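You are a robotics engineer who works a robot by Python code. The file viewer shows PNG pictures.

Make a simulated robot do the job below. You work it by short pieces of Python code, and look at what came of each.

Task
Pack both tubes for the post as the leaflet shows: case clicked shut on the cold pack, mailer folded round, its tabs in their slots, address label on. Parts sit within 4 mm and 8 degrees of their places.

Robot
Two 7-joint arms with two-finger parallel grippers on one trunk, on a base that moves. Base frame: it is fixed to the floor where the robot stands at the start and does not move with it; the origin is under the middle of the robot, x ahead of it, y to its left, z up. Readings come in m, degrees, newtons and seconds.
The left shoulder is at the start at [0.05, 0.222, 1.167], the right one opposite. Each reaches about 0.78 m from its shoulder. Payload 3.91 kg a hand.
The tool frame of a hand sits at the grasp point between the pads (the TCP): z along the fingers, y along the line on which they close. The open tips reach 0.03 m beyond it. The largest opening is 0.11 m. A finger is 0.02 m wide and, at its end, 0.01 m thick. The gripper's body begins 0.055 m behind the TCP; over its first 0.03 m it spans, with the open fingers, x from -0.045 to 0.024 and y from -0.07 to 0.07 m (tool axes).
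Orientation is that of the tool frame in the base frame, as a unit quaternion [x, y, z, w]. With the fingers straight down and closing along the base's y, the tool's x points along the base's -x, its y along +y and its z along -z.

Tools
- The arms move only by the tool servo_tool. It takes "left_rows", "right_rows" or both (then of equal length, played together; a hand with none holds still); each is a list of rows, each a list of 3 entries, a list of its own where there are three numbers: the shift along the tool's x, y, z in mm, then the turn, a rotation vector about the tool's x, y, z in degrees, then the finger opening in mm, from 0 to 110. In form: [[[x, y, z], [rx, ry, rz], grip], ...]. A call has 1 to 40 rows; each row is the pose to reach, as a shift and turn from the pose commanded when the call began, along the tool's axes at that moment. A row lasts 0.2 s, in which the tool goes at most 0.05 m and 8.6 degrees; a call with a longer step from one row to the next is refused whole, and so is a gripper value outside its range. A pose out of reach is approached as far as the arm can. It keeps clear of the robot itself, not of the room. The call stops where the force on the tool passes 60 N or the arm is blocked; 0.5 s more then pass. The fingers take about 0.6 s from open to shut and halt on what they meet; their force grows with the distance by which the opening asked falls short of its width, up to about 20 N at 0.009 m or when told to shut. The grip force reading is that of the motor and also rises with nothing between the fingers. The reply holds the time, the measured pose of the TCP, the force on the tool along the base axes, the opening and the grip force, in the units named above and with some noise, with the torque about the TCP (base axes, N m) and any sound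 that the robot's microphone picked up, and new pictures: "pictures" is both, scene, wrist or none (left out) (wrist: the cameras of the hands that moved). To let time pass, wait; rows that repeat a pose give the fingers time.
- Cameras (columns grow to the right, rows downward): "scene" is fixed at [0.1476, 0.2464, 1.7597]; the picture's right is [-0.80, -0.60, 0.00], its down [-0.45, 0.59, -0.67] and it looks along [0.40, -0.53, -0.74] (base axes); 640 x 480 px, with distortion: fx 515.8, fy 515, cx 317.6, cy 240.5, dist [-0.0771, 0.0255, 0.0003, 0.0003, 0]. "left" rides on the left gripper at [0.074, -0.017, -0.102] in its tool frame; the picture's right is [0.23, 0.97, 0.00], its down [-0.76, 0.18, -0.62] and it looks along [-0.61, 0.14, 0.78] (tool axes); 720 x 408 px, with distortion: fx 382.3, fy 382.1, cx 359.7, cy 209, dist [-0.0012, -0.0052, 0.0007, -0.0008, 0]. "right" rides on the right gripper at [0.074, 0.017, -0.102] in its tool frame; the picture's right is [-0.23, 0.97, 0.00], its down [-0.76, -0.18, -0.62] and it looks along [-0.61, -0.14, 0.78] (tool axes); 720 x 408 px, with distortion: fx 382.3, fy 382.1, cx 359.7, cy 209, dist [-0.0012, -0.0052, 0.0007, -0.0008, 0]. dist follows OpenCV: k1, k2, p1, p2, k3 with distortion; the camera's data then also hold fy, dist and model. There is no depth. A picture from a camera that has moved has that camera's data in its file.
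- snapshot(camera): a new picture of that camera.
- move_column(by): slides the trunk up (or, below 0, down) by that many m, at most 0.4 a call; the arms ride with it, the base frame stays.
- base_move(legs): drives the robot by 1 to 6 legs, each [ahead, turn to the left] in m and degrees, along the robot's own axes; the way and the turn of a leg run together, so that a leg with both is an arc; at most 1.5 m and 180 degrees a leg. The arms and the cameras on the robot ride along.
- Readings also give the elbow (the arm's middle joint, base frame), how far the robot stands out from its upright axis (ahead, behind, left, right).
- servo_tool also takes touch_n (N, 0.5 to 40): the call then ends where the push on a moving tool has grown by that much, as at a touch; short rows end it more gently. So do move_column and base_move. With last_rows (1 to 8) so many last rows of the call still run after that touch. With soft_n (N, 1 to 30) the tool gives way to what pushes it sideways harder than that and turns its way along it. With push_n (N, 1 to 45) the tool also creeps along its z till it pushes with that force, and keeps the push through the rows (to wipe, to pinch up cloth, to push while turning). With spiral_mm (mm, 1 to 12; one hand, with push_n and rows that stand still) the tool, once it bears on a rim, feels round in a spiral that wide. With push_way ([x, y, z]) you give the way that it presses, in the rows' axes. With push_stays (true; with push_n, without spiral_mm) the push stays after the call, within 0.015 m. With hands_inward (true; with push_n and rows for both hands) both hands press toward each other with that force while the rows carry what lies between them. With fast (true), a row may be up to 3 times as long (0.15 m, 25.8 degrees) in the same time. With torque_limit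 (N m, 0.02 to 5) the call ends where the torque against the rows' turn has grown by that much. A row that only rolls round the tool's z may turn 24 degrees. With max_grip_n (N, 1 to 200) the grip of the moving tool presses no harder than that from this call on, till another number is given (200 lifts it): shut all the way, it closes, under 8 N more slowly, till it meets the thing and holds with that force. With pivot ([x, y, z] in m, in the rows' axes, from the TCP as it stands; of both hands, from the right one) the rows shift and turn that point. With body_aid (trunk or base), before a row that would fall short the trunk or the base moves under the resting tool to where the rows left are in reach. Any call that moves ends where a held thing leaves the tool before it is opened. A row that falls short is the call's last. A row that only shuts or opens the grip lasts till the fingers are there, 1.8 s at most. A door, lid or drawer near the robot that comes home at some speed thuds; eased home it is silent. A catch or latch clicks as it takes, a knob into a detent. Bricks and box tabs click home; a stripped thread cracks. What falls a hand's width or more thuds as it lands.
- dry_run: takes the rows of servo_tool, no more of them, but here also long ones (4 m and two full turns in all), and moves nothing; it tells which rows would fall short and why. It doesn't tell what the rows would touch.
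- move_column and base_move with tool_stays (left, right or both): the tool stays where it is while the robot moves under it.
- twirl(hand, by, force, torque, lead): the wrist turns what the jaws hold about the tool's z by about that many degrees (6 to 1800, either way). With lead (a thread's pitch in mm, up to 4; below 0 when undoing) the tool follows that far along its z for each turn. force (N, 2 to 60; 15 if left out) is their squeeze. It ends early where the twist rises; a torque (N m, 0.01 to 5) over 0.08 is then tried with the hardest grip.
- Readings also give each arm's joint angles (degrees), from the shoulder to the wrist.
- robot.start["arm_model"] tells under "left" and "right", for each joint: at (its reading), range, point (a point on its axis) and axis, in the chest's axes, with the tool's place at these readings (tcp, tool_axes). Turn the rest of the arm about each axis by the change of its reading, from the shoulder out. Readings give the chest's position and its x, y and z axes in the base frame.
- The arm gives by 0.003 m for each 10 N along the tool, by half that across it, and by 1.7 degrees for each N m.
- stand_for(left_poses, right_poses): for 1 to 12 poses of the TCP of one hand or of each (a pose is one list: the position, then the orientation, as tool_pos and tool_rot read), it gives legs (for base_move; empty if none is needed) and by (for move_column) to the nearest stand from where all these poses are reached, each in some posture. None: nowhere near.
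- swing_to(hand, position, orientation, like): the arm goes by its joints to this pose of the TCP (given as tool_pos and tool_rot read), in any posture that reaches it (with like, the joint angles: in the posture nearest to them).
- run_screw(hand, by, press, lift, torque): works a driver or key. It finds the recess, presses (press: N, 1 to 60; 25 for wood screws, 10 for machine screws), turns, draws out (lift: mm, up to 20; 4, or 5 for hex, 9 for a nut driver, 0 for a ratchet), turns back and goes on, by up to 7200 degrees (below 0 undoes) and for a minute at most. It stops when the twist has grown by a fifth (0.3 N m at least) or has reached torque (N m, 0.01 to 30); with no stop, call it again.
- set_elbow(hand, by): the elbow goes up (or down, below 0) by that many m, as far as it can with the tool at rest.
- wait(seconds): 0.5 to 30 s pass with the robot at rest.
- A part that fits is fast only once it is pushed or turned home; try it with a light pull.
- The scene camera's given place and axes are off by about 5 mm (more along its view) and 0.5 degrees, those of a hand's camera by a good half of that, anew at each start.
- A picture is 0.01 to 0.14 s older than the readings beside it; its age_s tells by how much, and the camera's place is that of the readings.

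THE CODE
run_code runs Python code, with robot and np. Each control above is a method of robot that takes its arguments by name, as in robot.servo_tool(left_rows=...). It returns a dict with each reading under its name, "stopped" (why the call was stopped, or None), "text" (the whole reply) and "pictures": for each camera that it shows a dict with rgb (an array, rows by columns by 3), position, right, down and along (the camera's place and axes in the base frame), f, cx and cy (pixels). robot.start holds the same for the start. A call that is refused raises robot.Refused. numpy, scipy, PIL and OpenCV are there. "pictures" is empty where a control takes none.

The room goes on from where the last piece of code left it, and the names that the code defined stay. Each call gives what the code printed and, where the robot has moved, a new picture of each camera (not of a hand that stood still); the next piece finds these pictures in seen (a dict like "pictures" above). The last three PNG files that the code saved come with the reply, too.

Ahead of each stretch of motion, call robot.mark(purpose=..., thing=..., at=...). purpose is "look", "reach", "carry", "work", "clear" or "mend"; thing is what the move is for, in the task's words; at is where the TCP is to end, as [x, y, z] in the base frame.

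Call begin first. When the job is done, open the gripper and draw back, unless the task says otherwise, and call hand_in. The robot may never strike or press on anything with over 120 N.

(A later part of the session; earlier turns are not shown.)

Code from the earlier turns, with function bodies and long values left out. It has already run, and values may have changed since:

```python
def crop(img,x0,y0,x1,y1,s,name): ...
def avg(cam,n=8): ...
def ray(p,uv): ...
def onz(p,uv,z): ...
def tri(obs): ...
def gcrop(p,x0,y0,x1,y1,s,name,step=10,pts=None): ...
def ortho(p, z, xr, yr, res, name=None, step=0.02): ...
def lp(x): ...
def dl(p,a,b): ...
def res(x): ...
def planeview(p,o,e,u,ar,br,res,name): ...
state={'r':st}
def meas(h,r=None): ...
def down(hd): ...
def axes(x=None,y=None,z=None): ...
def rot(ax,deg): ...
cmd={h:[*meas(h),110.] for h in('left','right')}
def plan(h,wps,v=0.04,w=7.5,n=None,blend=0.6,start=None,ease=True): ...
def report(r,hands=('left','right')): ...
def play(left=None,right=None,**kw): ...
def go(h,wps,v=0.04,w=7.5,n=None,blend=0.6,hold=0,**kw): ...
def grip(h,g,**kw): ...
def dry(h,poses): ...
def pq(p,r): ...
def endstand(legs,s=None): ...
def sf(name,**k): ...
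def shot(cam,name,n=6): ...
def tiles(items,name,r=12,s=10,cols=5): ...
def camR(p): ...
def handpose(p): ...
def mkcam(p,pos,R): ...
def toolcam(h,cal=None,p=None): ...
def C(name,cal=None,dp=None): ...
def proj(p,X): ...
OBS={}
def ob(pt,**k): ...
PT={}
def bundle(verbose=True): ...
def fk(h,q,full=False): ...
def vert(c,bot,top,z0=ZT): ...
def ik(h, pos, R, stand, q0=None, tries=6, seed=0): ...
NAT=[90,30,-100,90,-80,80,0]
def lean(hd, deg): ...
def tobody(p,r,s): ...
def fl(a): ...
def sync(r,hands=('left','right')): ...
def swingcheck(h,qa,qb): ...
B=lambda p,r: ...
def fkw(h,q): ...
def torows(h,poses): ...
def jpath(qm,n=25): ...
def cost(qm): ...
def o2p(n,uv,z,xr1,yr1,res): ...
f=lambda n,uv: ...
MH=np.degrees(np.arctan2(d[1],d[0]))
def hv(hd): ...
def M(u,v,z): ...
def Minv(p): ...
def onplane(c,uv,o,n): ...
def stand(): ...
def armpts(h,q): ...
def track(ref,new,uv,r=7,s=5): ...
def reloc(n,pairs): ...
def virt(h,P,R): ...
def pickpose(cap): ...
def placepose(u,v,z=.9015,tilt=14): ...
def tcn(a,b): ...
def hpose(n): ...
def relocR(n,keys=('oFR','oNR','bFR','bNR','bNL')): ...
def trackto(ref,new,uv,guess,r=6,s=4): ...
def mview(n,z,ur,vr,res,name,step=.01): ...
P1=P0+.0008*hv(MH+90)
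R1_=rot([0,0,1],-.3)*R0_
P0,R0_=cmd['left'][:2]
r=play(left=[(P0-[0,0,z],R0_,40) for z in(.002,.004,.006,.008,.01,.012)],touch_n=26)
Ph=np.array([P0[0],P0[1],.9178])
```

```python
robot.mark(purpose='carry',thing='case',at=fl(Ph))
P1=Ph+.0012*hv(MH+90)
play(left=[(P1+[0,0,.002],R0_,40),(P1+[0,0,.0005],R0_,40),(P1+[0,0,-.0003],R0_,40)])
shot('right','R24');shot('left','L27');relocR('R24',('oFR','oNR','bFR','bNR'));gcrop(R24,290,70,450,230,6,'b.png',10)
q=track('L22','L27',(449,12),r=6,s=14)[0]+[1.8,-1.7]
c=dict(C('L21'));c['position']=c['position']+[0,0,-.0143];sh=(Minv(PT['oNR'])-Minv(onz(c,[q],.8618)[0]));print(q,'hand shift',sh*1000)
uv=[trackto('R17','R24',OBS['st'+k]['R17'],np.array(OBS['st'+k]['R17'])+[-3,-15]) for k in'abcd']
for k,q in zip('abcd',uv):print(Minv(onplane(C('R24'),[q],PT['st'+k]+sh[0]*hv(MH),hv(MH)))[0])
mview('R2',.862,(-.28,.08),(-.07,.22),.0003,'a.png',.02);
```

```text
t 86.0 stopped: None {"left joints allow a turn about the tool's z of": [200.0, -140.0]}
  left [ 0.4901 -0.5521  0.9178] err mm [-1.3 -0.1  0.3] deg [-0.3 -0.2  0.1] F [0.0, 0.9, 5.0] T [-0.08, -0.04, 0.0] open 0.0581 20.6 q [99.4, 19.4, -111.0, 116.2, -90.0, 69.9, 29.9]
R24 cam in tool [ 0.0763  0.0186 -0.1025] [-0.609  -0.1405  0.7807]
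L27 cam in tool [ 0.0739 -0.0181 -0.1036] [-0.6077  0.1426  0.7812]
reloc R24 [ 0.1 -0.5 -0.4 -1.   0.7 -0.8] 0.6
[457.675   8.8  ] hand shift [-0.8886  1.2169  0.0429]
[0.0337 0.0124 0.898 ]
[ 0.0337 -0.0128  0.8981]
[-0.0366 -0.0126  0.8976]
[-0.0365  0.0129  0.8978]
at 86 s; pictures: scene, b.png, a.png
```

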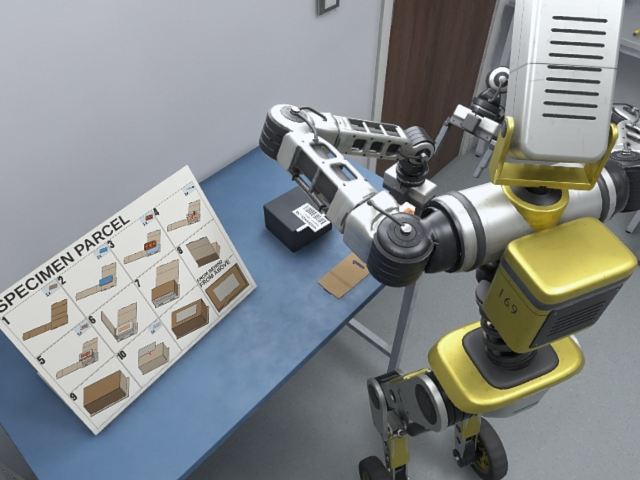

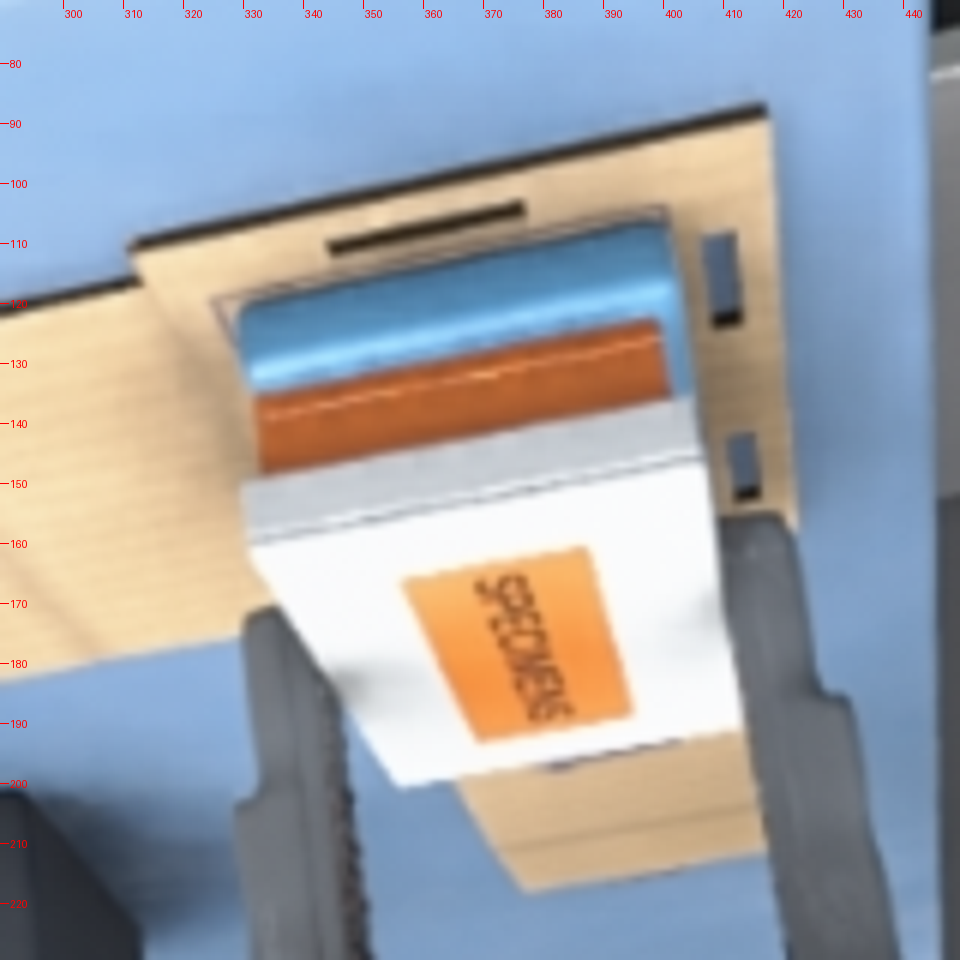

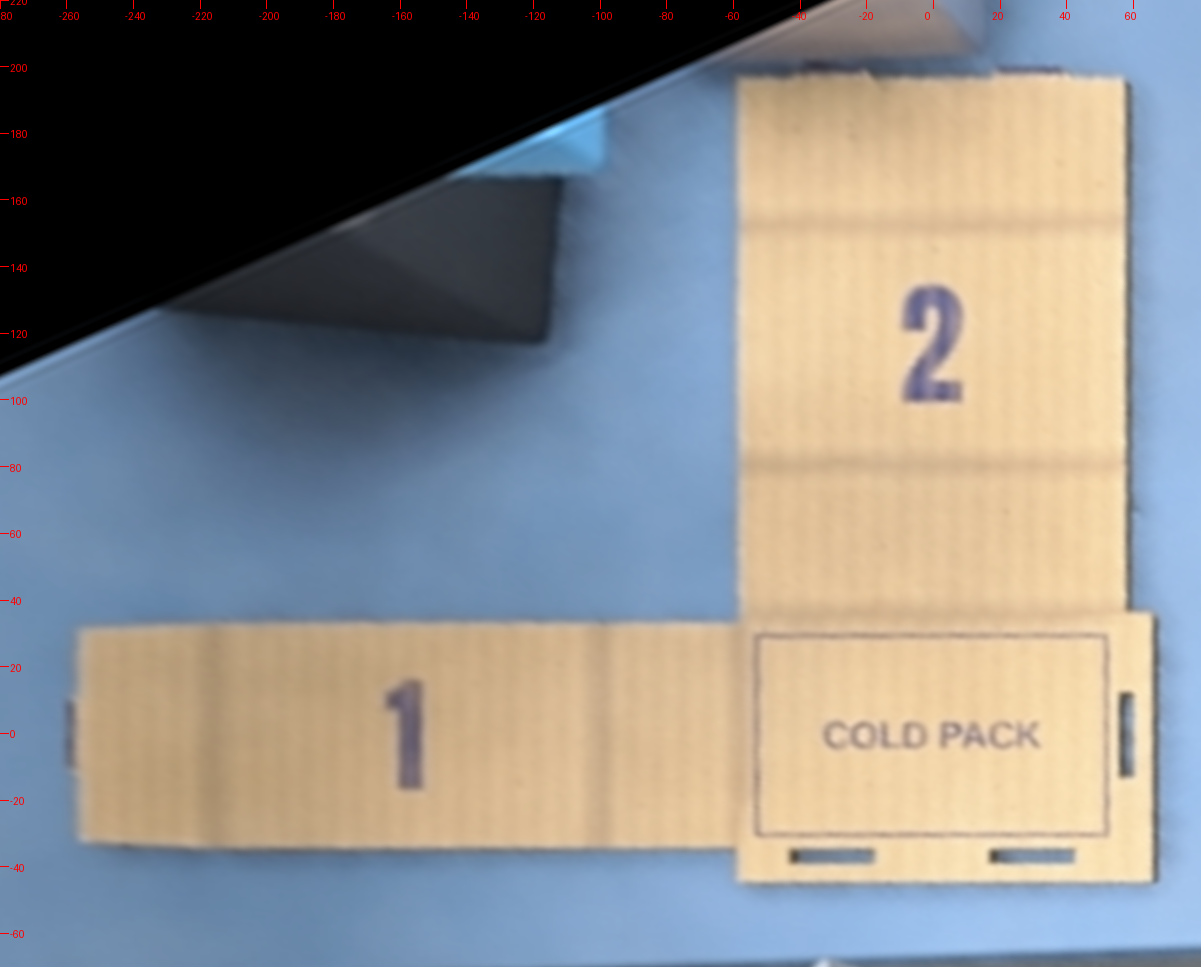

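```python
U=hv(MH);V=hv(MH+90);Z=np.array([0,0,1.]);ZT=.8593;ZM=.8606
def at(p,R,off): return np.array(p)-R.apply(off),R
COR=[-.0096,0,.03]
def f1pt(a,r): return M(-.0585-r*np.cos(np.radians(a)),0,ZM+r*np.sin(np.radians(a)))
for legs in([[0,45],[-.11,-22]],[[0,55],[-.11,-30]],[[-.1,14]]):
    s=endstand(legs);stt=(*s,1.167);print(legs,s,Minv(np.array([s[0],s[1],0])))
    for nm,h,(p,r) in[('pinch','left',at(f1pt(0,.147),lean(MH,-50),COR)),('up','left',at(f1pt(95,.147),lean(MH,20),COR)),('re','left',at(f1pt(85,.1),lean(MH,-70),[0,0,.02])),('top','left',at(M(0,0,.905),lean(MH,15),[0,0,.02])),('press','left',at(M(.05,0,.905),lean(MH,-15),[0,0,.03])),
        ('endw','right',at(M(.06,0,.875),lean(MH,45),[0,0,.03])),('f2','right',at(M(.07,.14,.86),lean(MH,0),[0,0,.03])),('f2L','left',at(M(-.07,.14,.86),lean(MH,0),[0,0,.03])),('f2end','right',at(M(0,-.04,.875),lean(MH+120,-45),[0,0,.03]))]:
        print('  ',nm,ik(h,p,r,stt,NAT,tries=2))
```

```text
[[0, 45], [-0.11, -22]] [ 0.0848 -0.4037 -9.6   ] [-0.0931 -0.4218  0.    ]
   pinch (np.float64(0.0), array([ 68.,  60., -92., 102., -56.,  43., -72.]))
   up (np.float64(0.0), array([ 104.,   -9., -100.,   68.,  -77.,  104.,  -13.]))
   re (np.float64(0.0), array([ 59.,  45., -77., 104., -55.,  34., -65.]))
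   top (np.float64(0.0), array([  92.,  -13., -105.,   63.,  -85.,   92.,  -13.]))
   press (np.float64(0.0), array([ 84.,   1., -92.,  79., -92.,  72., -10.]))
   endw (np.float64(0.0), array([ 72.,  58., -93.,  99., -58.,  51., 109.]))
   f2 (np.float64(0.0), array([  87.,   19., -104.,   59.,  -84.,   76.,  127.]))
   f2L (np.float64(0.0), array([  85.,   -5., -103.,   38.,  -84.,   78.,  -45.]))
   f2end (np.float64(3.2), array([  25.,   46.,  -55.,  137., -160.,   69.,   41.]))
[[0, 55], [-0.11, -30]] [ 0.0863 -0.415  -7.6   ] [-0.082  -0.4188  0.    ]
   pinch (np.float64(0.0), array([ 68.,  58., -91., 100., -55.,  45., -73.]))
   up (np.float64(0.0), array([ 104.,   -9., -100.,   69.,  -77.,  104.,  -14.]))
   re (np.float64(0.0), array([ 59.,  44., -76., 103., -54.,  36., -66.]))
   top (np.float64(0.0), array([  91.,  -14., -104.,   64.,  -86.,   92.,  -13.]))
   press (np.float64(0.0), array([ 86.,   0., -94.,  79., -91.,  71., -11.]))
   endw (np.float64(0.0), array([  84.,   59., -109.,  102.,  -51.,   43.,  106.]))
   f2 (np.float64(0.0), array([  94.,   20., -116.,   63.,  -75.,   69.,  129.]))
   f2L (np.float64(0.0), array([  85.,   -6., -103.,   38.,  -84.,   78.,  -46.]))
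   f2end (np.float64(7.8), array([  29.,   48.,  -60.,  138., -160.,   70.,   46.]))
[[-0.1, 14]] [  0.1041  -0.3579 -18.6   ] [-0.141  -0.4086  0.    ]
   pinch (np.float64(0.0), array([ 69.,  68., -97., 114., -63.,  32., -62.]))
   up (np.float64(0.0), array([ 97.,  -5., -91.,  70., -84., 111.,  -4.]))
   re (np.float64(0.0), array([ 60.,  51., -81., 113., -64.,  22., -52.]))
   top (np.float64(0.0), array([  91.,  -10., -104.,   64.,  -84.,   92.,   -5.]))
   press (np.float64(0.0), array([ 87.,   4., -96.,  82., -92.,  69.,  -1.]))
   endw (np.float64(0.0), array([ 72.,  50., -90.,  90., -56.,  59., 101.]))
   f2 (np.float64(0.0), array([  86.,   11., -103.,   49.,  -84.,   77.,  117.]))
   f2L (np.float64(0.0), array([  86.,    5., -103.,   53.,  -85.,   77.,  -32.]))
   f2end (np.float64(0.0), array([  68.,   53., -100.,  134., -158.,   51.,   61.]))
at 86 s; pictures: none, as the robot has not moved
```

```python
legs=[[-.1,14]];sB=endstand(legs);s0=np.array(state['r']['robot x, y, heading'])
def pre(p,r,s1,s0):
    a,b=tobody(p,r,s1);Rb=rot([0,0,1],s0[2]);return Rb.apply(a)+[s0[0],s0[1],0],Rb*b
Pf,Rf=at(f1pt(0,.145),lean(MH,-48),COR)
robot.mark(purpose='clear',thing='case',at=fl(cmd['left'][0]+[0,0,.04]))
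play(left=[(cmd['left'][0]+[0,0,.001],cmd['left'][1],50),(cmd['left'][0]+[0,0,.001],cmd['left'][1],76),(cmd['left'][0]+[0,0,.001],cmd['left'][1],76)])
robot.mark(purpose='reach',thing='mailer flap 1',at=fl(Pf))
lp_=plan('left',[(cmd['left'][0]+[0,0,.055],lean(MH,-8),84),(*pre(Pf+[0,0,.095],Rf,sB,s0),88)])
rp_=plan('right',[(*pre(M(.2,0,1.0),lean(MH,50),sB,s0),110)],n=len(lp_))
print(lp_[-1][0]);play(left=lp_,right=rp_)
r=robot.base_move(legs=legs);sync(r);report(r);print(r['robot x, y, heading'])
shot('left','L28');shot('right','R25');shot('scene','S7');
```

```text
t 86.9 stopped: None {'left_mean force': [-0.11, 0.42, 0.18], 'right_mean force': [0.23, -0.21, 0.08], "left joints allow a turn about the tool's z of": [200.0, -140.0]}
  left [ 0.4904 -0.5525  0.917 ] err mm [-1.  -0.5 -1.5] deg [-0.3 -0.2  0.1] F [0.0, 0.0, 0.1] T [-0.06, 0.03, -0.02] open 0.0763 0.1 q [99.3, 19.4, -111.1, 116.2, -90.2, 69.8, 30.0]
[ 0.6029 -0.4784  0.9828]
t 89.2 stopped: None {"left joints allow a turn about the tool's z of": [130.0, -240.0], "right joints allow a turn about the tool's z of": [80.0, -270.0]}
  left [ 0.6034 -0.4777  0.9802] err mm [ 0.5  0.7 -2.6] deg [-0.2 -0.1  0.1] F [-0.5, 1.2, 0.2] T [-0.03, -0.03, 0.01] open 0.0863 0.1 q [88.1, 71.6, -99.9, 121.1, -63.3, 41.0, -46.9]
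  right [ 0.4491 -0.8711  1.0023] err mm [ 0.3 -2.7  2.3] deg [-0.4 -0.3 -0.1] F [0.3, -1.0, 0.3] T [-0.02, 0.01, 0.01] open 0.1101 0.0 q [63.4, 57.4, -57.4, 78.6, -56.3, 89.7, 98.2]
t 90.8 stopped: None {}
  left [ 0.5191 -0.3321  0.9814] err mm [0. 0. 0.] deg [0. 0. 0.] F [0.4, 0.5, 0.0] T [0.01, 0.04, -0.03] open 0.0863 0.0 q [88.1, 71.5, -99.9, 121.2, -63.5, 40.9, -46.6]
  right [ 0.4651 -0.7504  1.0023] err mm [0. 0. 0.] deg [0. 0. 0.] F [0.2, 0.1, -0.3] T [-0.02, 0.01, 0.0] open 0.1101 0.1 q [63.5, 57.4, -57.4, 78.5, -56.3, 89.8, 98.3]
[0.1067, -0.3544, -18.3]
L28 cam in tool [ 0.0737 -0.0171 -0.1011] [-0.6089  0.1411  0.7807]
R25 cam in tool [ 0.0751  0.0179 -0.1018] [-0.606  -0.144   0.7823]
at 91 s; pictures: scene, right, left
```

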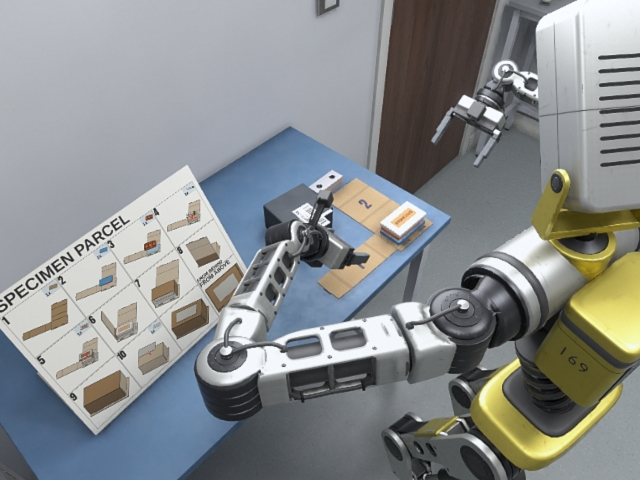

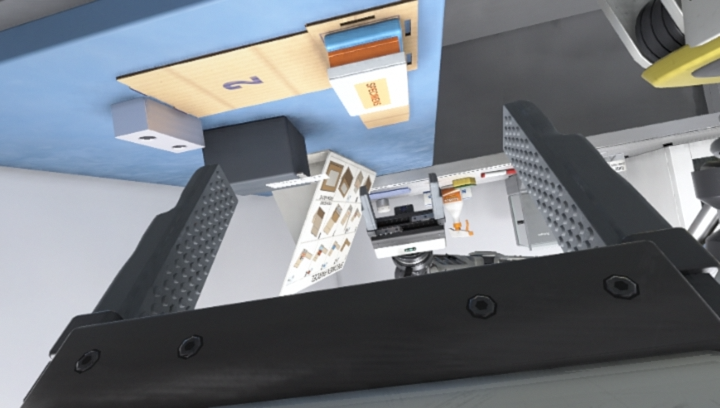

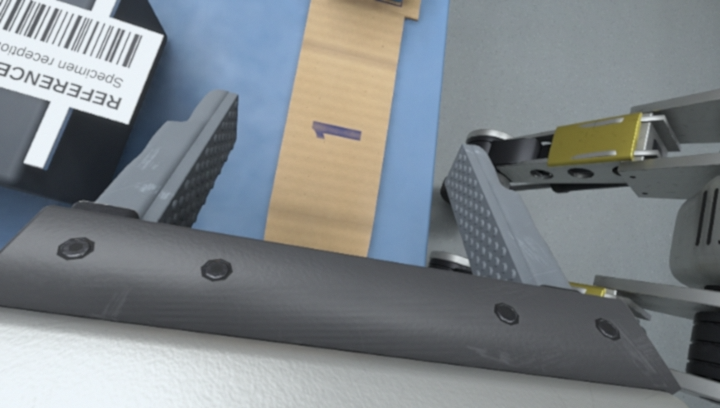

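```python
E=Minv(onz(C('L28'),[(310,0),(263,239),(405,20),(369,255),(418,21)],.8618));print(E)
assert abs(E[:4,1].mean())<.003
go('left',[(Pf+[0,0,.008],Rf,82)],v=.03)
go('left',[(Pf+[0,0,-.005],Rf,82)],v=.0025,touch_n=3)
shot('left','L29');shot('right','R26');print(Minv(cmd['left'][0]+cmd['left'][1].apply(COR)),np.degrees((cmd['left'][1]*Rf.inv()).as_rotvec()))
```

```text
[[-0.0674  0.0339  0.8618]
 [-0.2367  0.0332  0.8618]
 [-0.0636 -0.035   0.8618]
 [-0.2357 -0.0343  0.8618]
 [-0.0616 -0.0447  0.8618]]
t 92.9 stopped: None {"left joints allow a turn about the tool's z of": [120.0, -260.0]}
  left [ 0.5195 -0.3359  0.8952] err mm [-0.  -1.9 -0.6] deg [-0.1 -0.2  0. ] F [-0.4, 0.2, 0.3] T [0.0, 0.0, -0.01] open 0.0833 0.1 q [76.0, 67.0, -102.7, 114.9, -65.4, 31.5, -56.1]
t 94.6 stopped: stopped in row 6 (left hand): the force on the tool changed by as much as was asked; the commanded pose now lies on the row's line, as far along as the tool got {"left joints allow a turn about the tool's z of": [120.0, -270.0], 'stopped in row 6 (left hand)': "the force on the tool changed by as much as was asked; the commanded pose now lies on the row's line, as far along as the tool got"}
  left [ 0.521  -0.3354  0.8885] err mm [0. 0. 0.] deg [0. 0. 0.] F [0.1, 0.2, -0.4] T [0.01, 0.01, -0.03] open 0.0832 0.0 q [74.7, 66.4, -102.6, 113.9, -65.1, 30.9, -57.4]
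L29 cam in tool [ 0.0728 -0.0153 -0.1018] [-0.6061  0.1411  0.7828]
R26 cam in tool [ 0.0751  0.0179 -0.1018] [-0.606  -0.1438  0.7824]
[-0.2023  0.0017  0.8613] [-0.1641 -0.1259  0.0889]
at 95 s; pictures: scene, left
```

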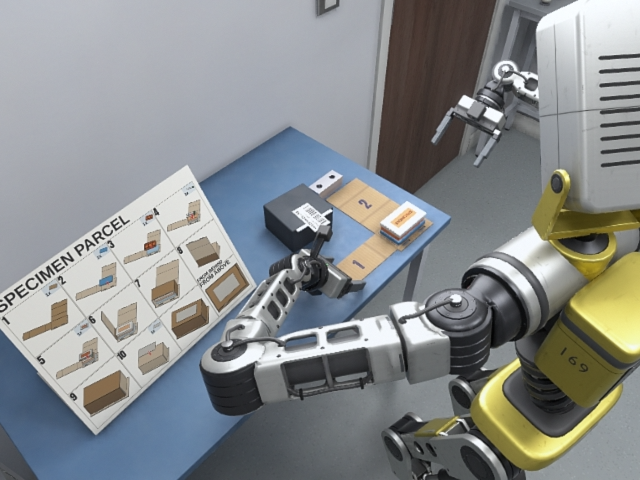

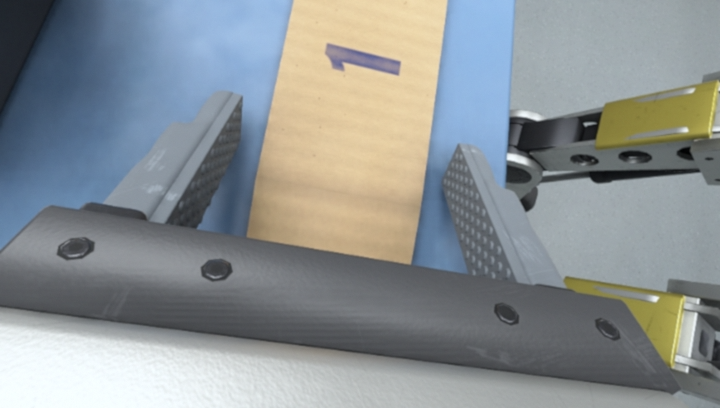

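```python
P0,R0_=cmd['left'][:2];P1=P0-[0,0,.0012]-.0005*V
robot.mark(purpose='reach',thing='mailer flap 1',at=fl(P1))
play(left=[(P1,R0_,76),(P1,R0_,0),(P1,R0_,0)],max_grip_n=10)
shot('left','L30');print(Minv(meas('left')[0]+meas('left')[1].apply(COR)))
```

```text
t 95.9 stopped: None {'left_mean force': [-0.23, 0.11, 2.58], 'right_mean force': [-0.24, 0.11, -0.02], "left joints allow a turn about the tool's z of": [120.0, -270.0]}
  left [ 0.5189 -0.3362  0.8872] err mm [-1.6 -0.9 -0.1] deg [ 0.1  0.  -0.2] F [-0.2, -0.2, 2.1] T [0.01, 0.19, 0.03] open 0.0665 9.3 q [74.7, 66.5, -102.6, 114.2, -65.4, 30.9, -57.2]
L30 cam in tool [ 0.073  -0.0175 -0.103 ] [-0.6061  0.1429  0.7825]
[-0.2012 -0.0003  0.86  ]
at 96 s; pictures: scene, left
```

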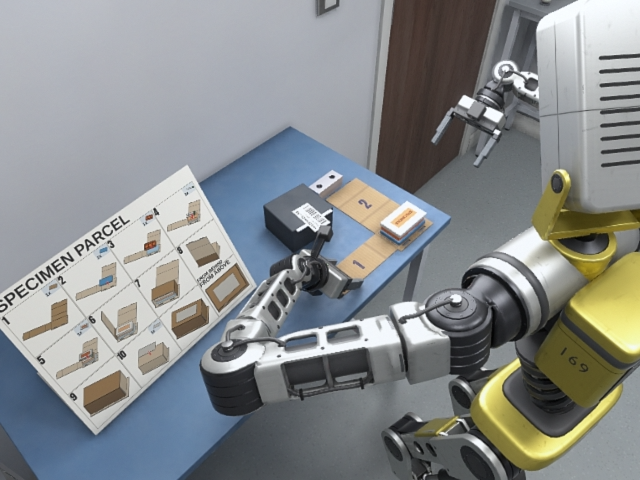

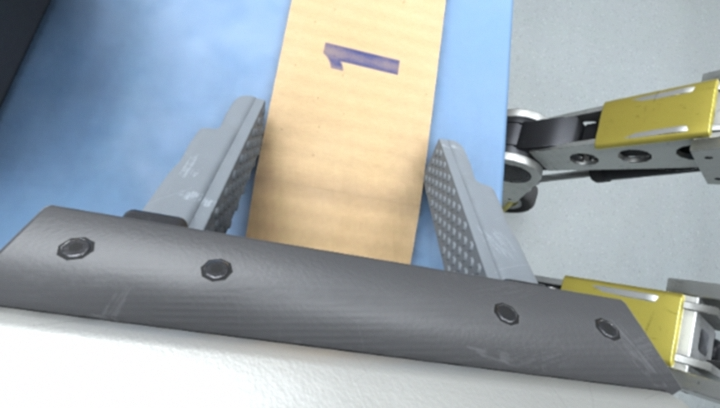

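```python
PIN=np.array(COR)+Rf.inv().apply([0,0,.0012]);r1=.1433
def f1pose(a): 
    p,R=at(f1pt(a,r1)+[0,0,.0004],lean(MH,-48+a*.66),PIN);return p,R,0
robot.mark(purpose='work',thing='mailer flap 1',at=fl(f1pose(94)[0]))
play(left=[f1pose(a) for a in(2,6,12,19,26,33,38,40)])
shot('left','L31');shot('right','R27');shot('scene','S8')
gcrop(S8,310,170,450,305,7,'a.png')
```

```text
t 98.5 stopped: None {"left joints allow a turn about the tool's z of": [160.0, -200.0]}
  left [ 0.5117 -0.3839  0.9822] err mm [-1.5 -1.8 -1.3] deg [ 0.4 -0.  -0.1] F [1.0, -0.3, -0.9] T [0.01, -0.02, 0.11] open 0.0664 9.6 q [101.3, 48.1, -104.4, 118.1, -81.6, 60.4, -12.0]
L31 cam in tool [ 0.0722 -0.0164 -0.1042] [-0.6043  0.143   0.7839]
R27 cam in tool [ 0.0752  0.018  -0.1019] [-0.606  -0.1438  0.7824]
at 99 s; pictures: scene, left, a.png
```

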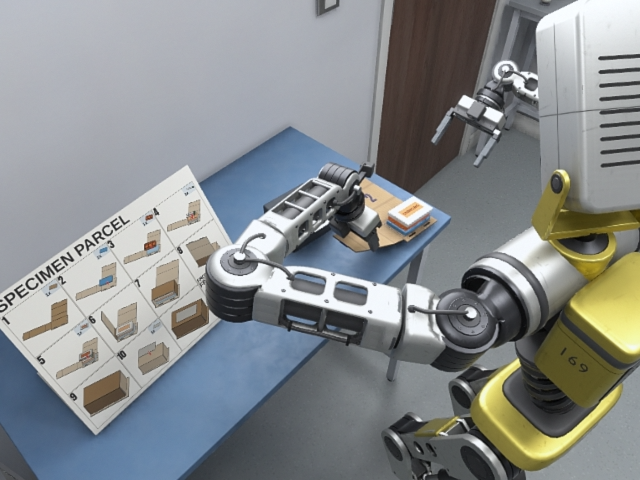

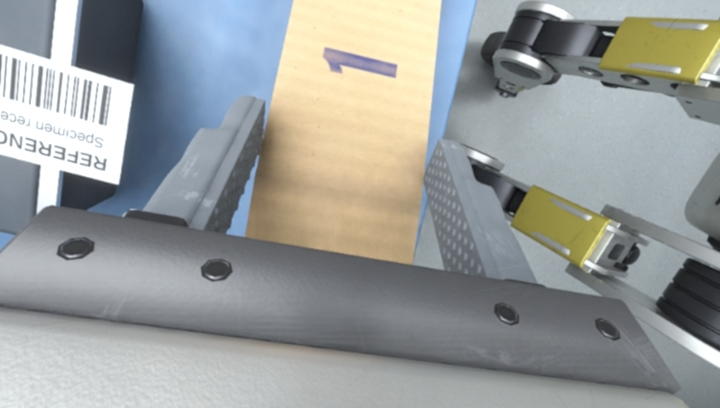

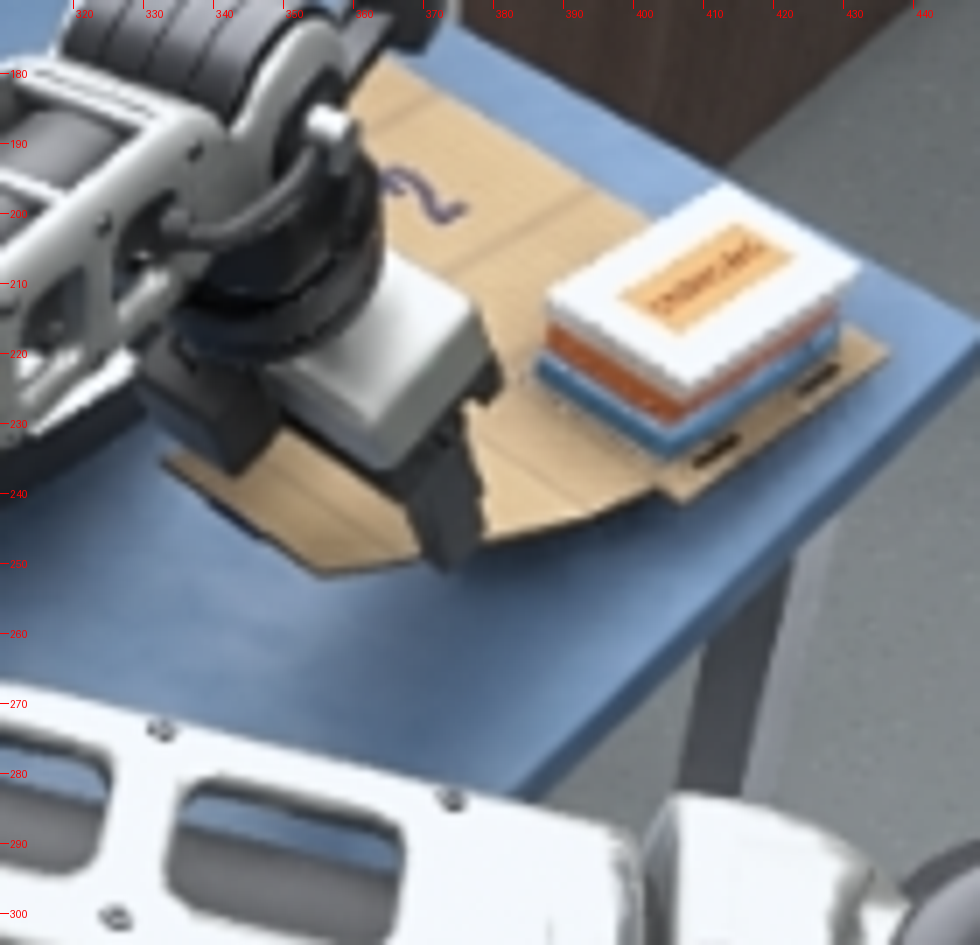

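```python
gcrop(R27,280,0,480,220,5,'a.png',20);gcrop(R25,280,0,480,220,5,'b.png',20)
c=C('S8')
print('base',Minv(onplane(c,[(436.8,219.5),(407,241.3)],M(0,-.0444,0),V)))
print('flap',Minv(onplane(c,[(403,238.7),(391.5,243.3),(366,249.3),(355.7,251)],M(0,-.0338,0),V)))
gcrop(S7,310,170,450,305,7,'c.png')
print(Minv(onplane(C('S7'),[(432.3,222.8),(400.5,250.7)],M(0,-.0444,0),V)))
```

```text
base [[ 0.0832 -0.0444  0.8593]
 [-0.0388 -0.0444  0.8777]]
flap [[-0.0404 -0.0338  0.8797]
 [-0.0858 -0.0338  0.9007]
 [-0.1783 -0.0338  0.9572]
 [-0.212  -0.0338  0.9801]]
[[ 0.0638 -0.0444  0.8622]
 [-0.0598 -0.0444  0.8622]]
at 99 s; pictures: a.png, b.png, c.png
```

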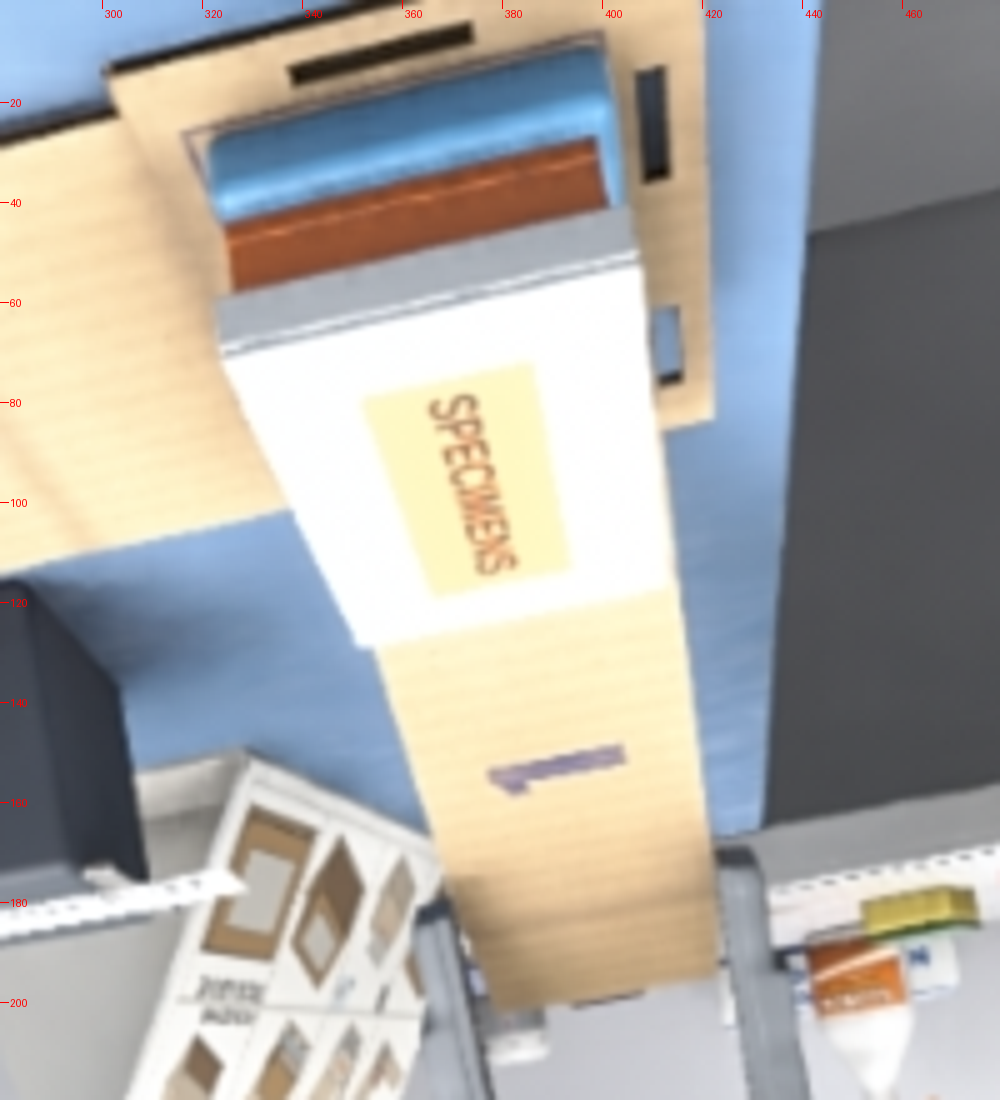

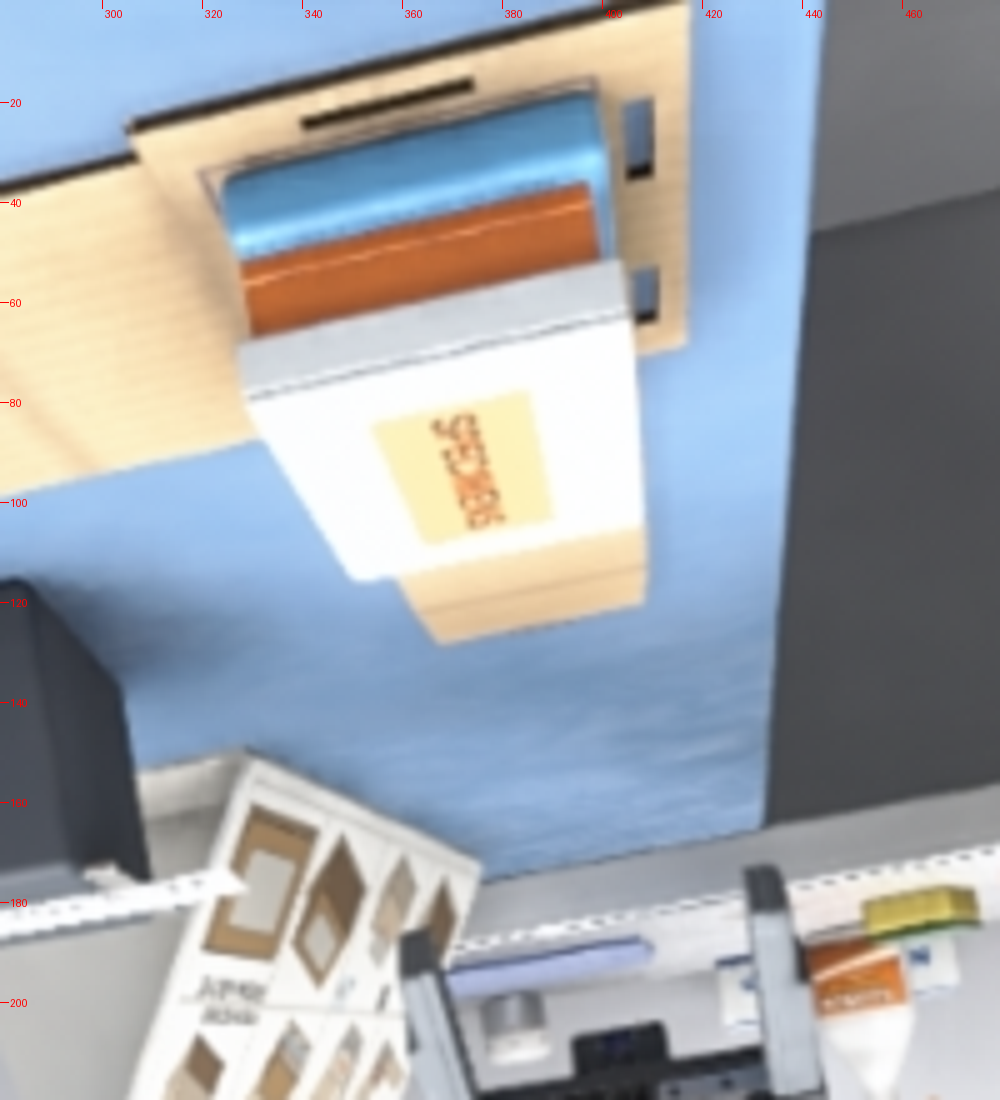

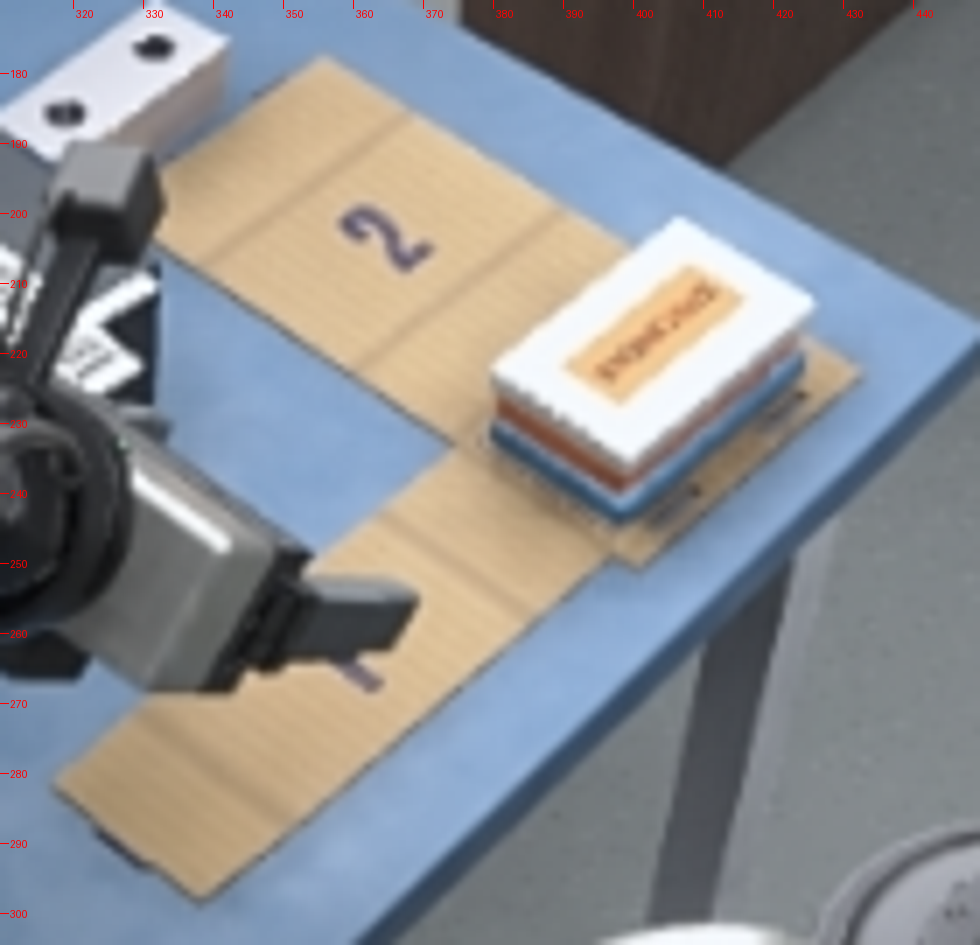

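```python
robot.mark(purpose='mend',thing='mailer',at=fl(at(M(-.182,0,ZM+.033),lean(MH,-39),PIN)[0]))
lp_=plan('left',[(*at(M(-.182,0,ZM+.033),lean(MH,-39),PIN),0)],n=7)
COR2=[.0096,0,.03]
Ph,Rh=at(M(.035,.122,.8618),lean(MH,35),COR2)
rp_=plan('right',[(Ph+[0,-.03,.06],Rh,40),(Ph+[0,0,.012],Rh,30)],n=11)
play(left=lp_,right=rp_)
shot('left','L32');shot('right','R28');shot('scene','S9')
gcrop(S9,310,170,450,305,7,'a.png')
```

```text
t 101.1 stopped: None {"left joints allow a turn about the tool's z of": [140.0, -220.0], "right joints allow a turn about the tool's z of": [70.0, -270.0]}
  left [ 0.5159 -0.36    0.9194] err mm [-0.2 -0.4 -2.4] deg [ 0.4 -0.   0. ] F [0.3, -1.4, 0.1] T [-0.07, 0.01, -0.02] open 0.0664 9.1 q [85.7, 60.8, -104.9, 118.4, -81.4, 39.4, -31.2]
  right [ 0.6049 -0.6095  0.9035] err mm [-0.8  2.  -0.4] deg [ 0.  -0.2 -0.1] F [-0.4, 0.5, 0.1] T [0.01, -0.01, 0.02] open 0.0311 0.0 q [69.8, 22.4, -70.5, 55.7, -78.1, 77.5, 105.6]
L32 cam in tool [ 0.074  -0.0164 -0.1033] [-0.6054  0.1418  0.7831]
R28 cam in tool [ 0.0739  0.018  -0.1025] [-0.6081 -0.1401  0.7814]
at 101 s; pictures: scene, right, left, a.png
```

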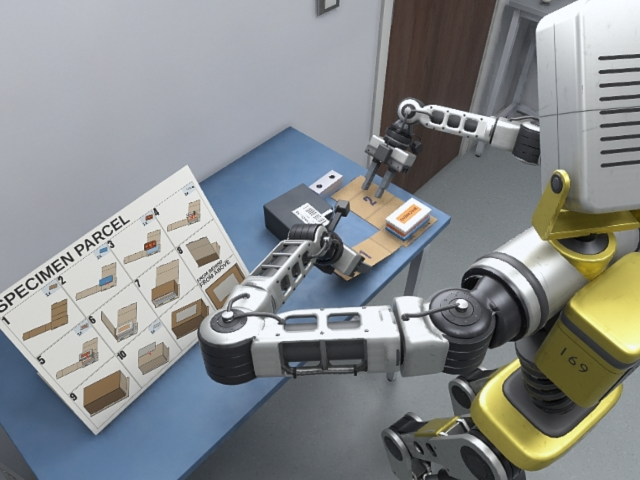

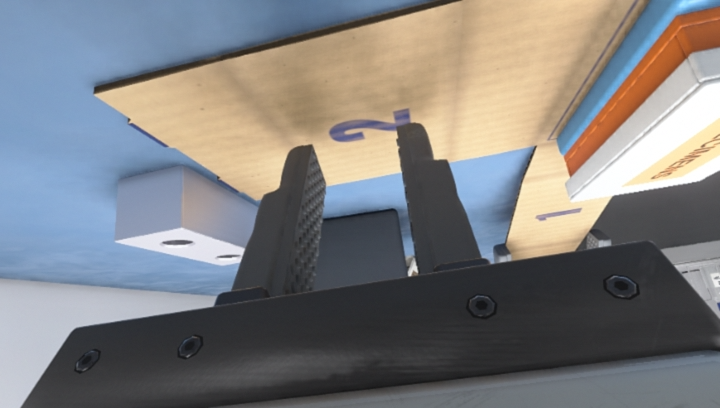

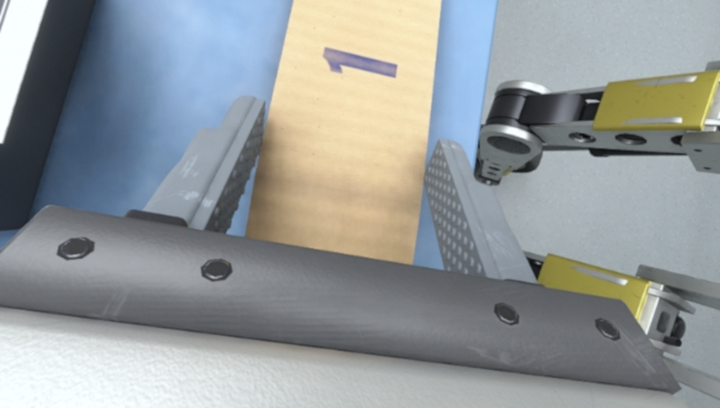

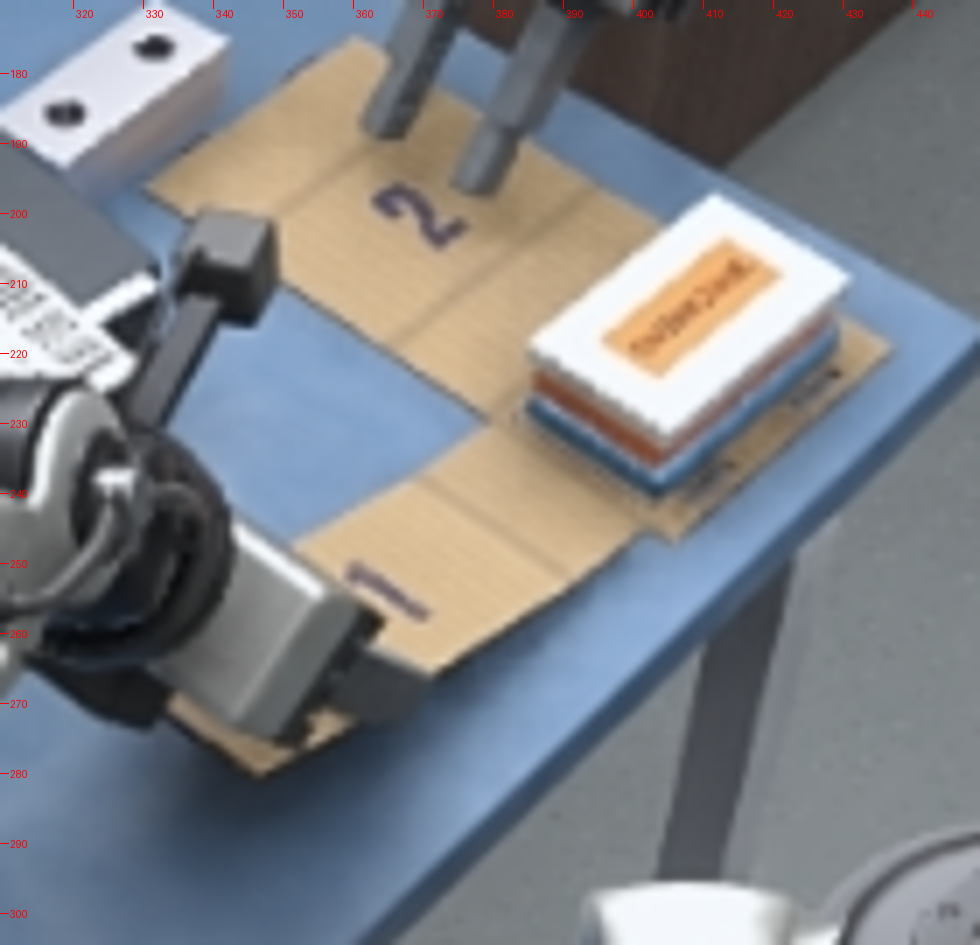

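```python
robot.mark(purpose='work',thing='mailer',at=fl(Ph))
go('right',[(Ph+[0,0,-.003],Rh,30)],v=.005,hold=2)
shot('right','R29');shot('scene','S10')
gcrop(R29,480,60,720,280,5,'a.png',20)
tiles([(R28,q) for q in[(93,94),(536,146.5),(548,139)]]+[(S10,q) for q in[(436.8,218.8),(405.5,247),(379.3,229.8)]],'b.png',cols=6,s=8)
print(Minv(onz(C('R28'),[(93,94),(536,146.5),(548,139),(464,0)],.8618)))
print(Minv(onz(C('S10'),[(436.8,218.8),(405.5,247)],.8618))-Minv(onz(C('S10'),[(432.3,222.8),(400.5,250.7)],.8618)))
print(Minv(onplane(C('S9'),[(400.3,245.3),(390,253.2),(371,265.5),(346.5,279.7)],M(0,-.0338,0),V)))
```

```text
t 102.5 stopped: None {'left_mean force': [1.22, -0.21, -0.4], 'right_mean force': [-0.01, 0.77, 6.69], "right joints allow a turn about the tool's z of": [70.0, -270.0]}
  right [ 0.605  -0.6102  0.8923] err mm [-0.7  1.3  3.4] deg [ 0.4 -0.4 -0.2] F [-0.7, 0.3, 7.6] T [0.07, 0.04, 0.0] open 0.0316 0.7 q [68.8, 22.1, -70.6, 54.4, -78.1, 76.7, 103.9]
R29 cam in tool [ 0.0748  0.0182 -0.105 ] [-0.6061 -0.1412  0.7828]
[[ 0.0724  0.1966  0.8618]
 [-0.0438  0.0314  0.8618]
 [-0.0364  0.0271  0.8618]
 [ 0.0736  0.0792  0.8618]]
[[ 0.0187  0.0001  0.    ]
 [ 0.0169 -0.0013  0.    ]]
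[[-0.0471 -0.0338  0.8621]
 [-0.0855 -0.0338  0.8664]
 [-0.1538 -0.0338  0.8826]
 [-0.2347 -0.0338  0.9077]]
at 103 s; pictures: scene, right, a.png, b.png
```

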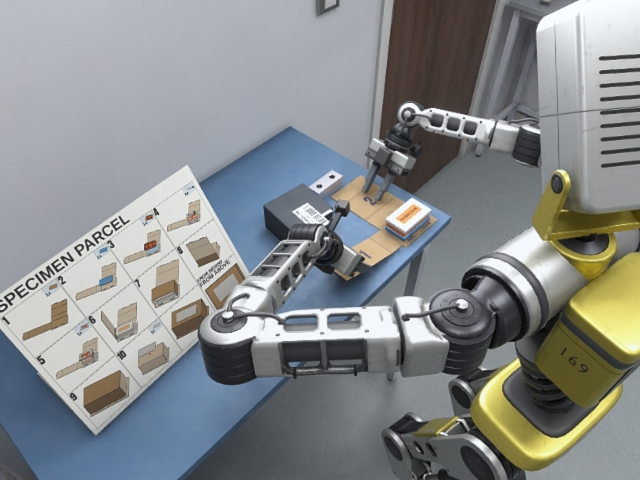

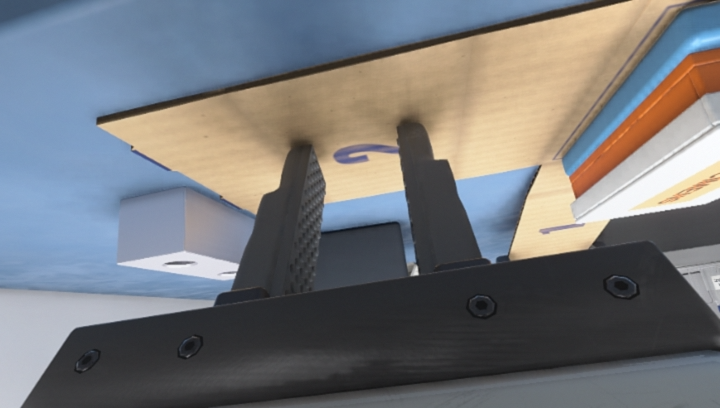

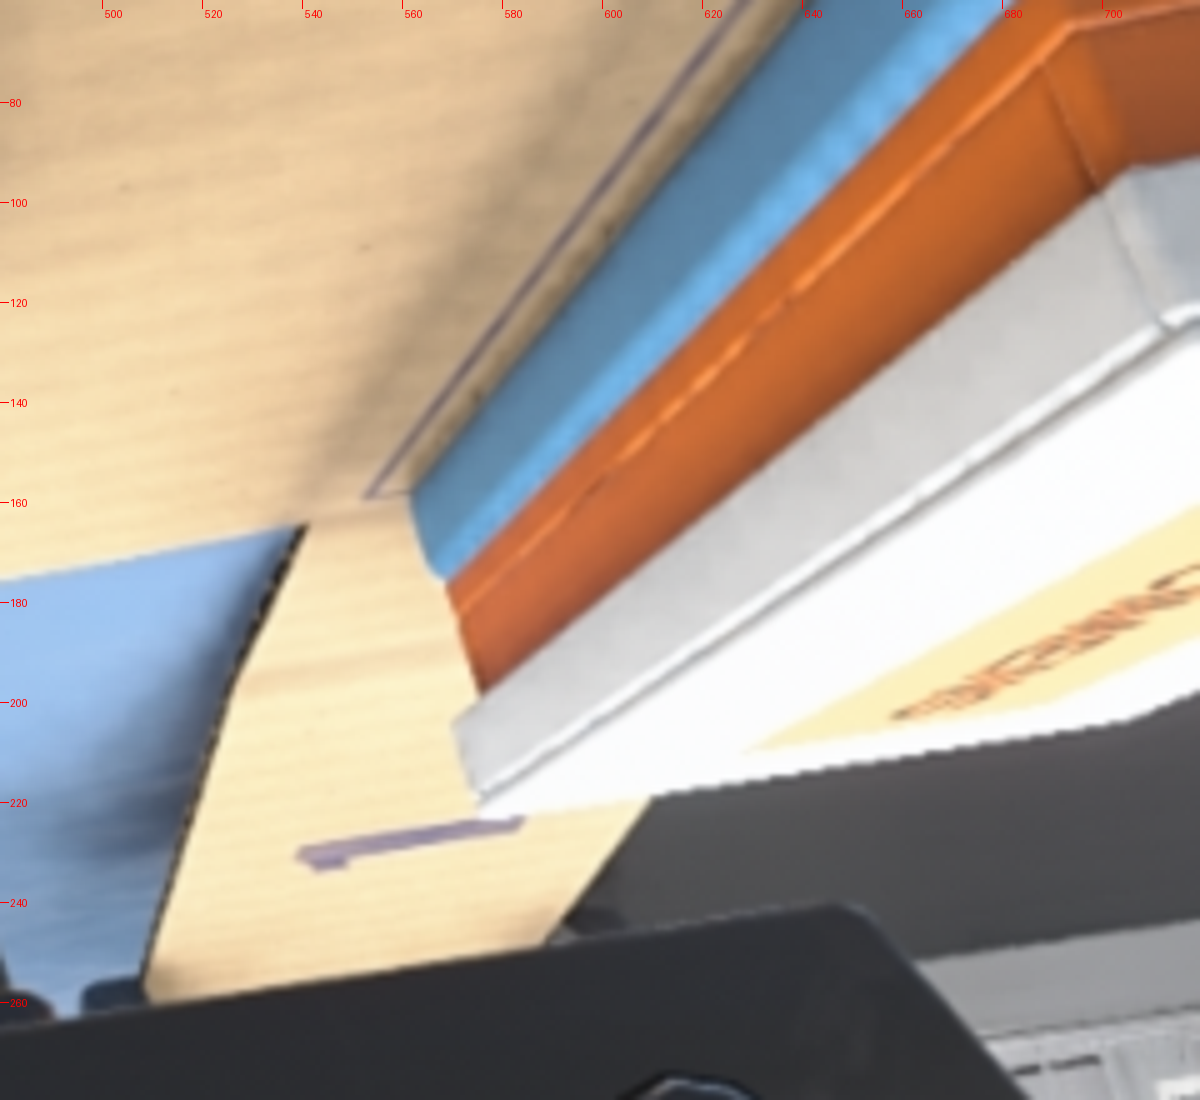

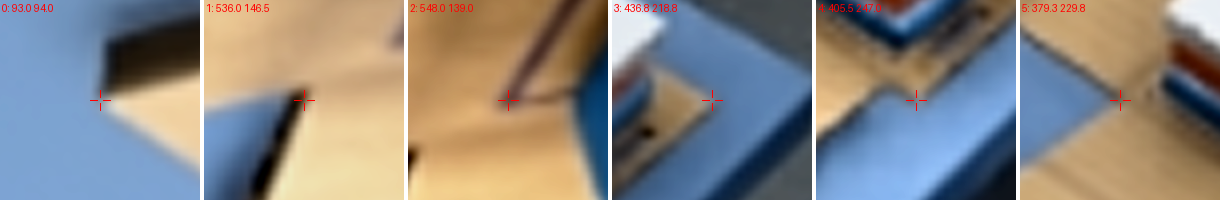

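```python
UA=-.043
def f1pt(a,r): return M(UA-r*np.cos(np.radians(a)),-.0007,ZM+r*np.sin(np.radians(a)))
def f1pose(a): 
    p,R=at(f1pt(a,.1425),lean(MH,np.interp(a,[13,90],[-39,18])),PIN);return p,R,0
pth=[f1pose(a) for a in(16,22,30,38,46,54,62,70,77,83,88,90)]
dry('left',pth)
robot.mark(purpose='work',thing='mailer flap 1',at=fl(pth[-1][0]))
r=play(left=pth);print(r['right_wrist_force'])
shot('left','L33');shot('right','R30');shot('scene','S11')
gcrop(R30,400,60,720,280,4,'a.png',20);gcrop(S11,320,150,460,285,7,'b.png')
```

```text
every row is in reach
t 105.2 stopped: None {"left joints allow a turn about the tool's z of": [160.0, -190.0]}
  left [ 0.4906 -0.5259  1.0302] err mm [-2.7  0.   2. ] deg [0.6 0.  0. ] F [2.1, 0.5, 5.1] T [0.13, -0.13, 0.17] open 0.0665 9.4 q [108.7, -6.6, -105.9, 70.7, -68.3, 98.4, -6.7]
[-0.1, 0.7, 5.9]
L33 cam in tool [ 0.0738 -0.0168 -0.1024] [-0.6054  0.1392  0.7836]
R30 cam in tool [ 0.0749  0.0182 -0.1051] [-0.6064 -0.1413  0.7824]
at 105 s; pictures: scene, left, a.png, b.png
```

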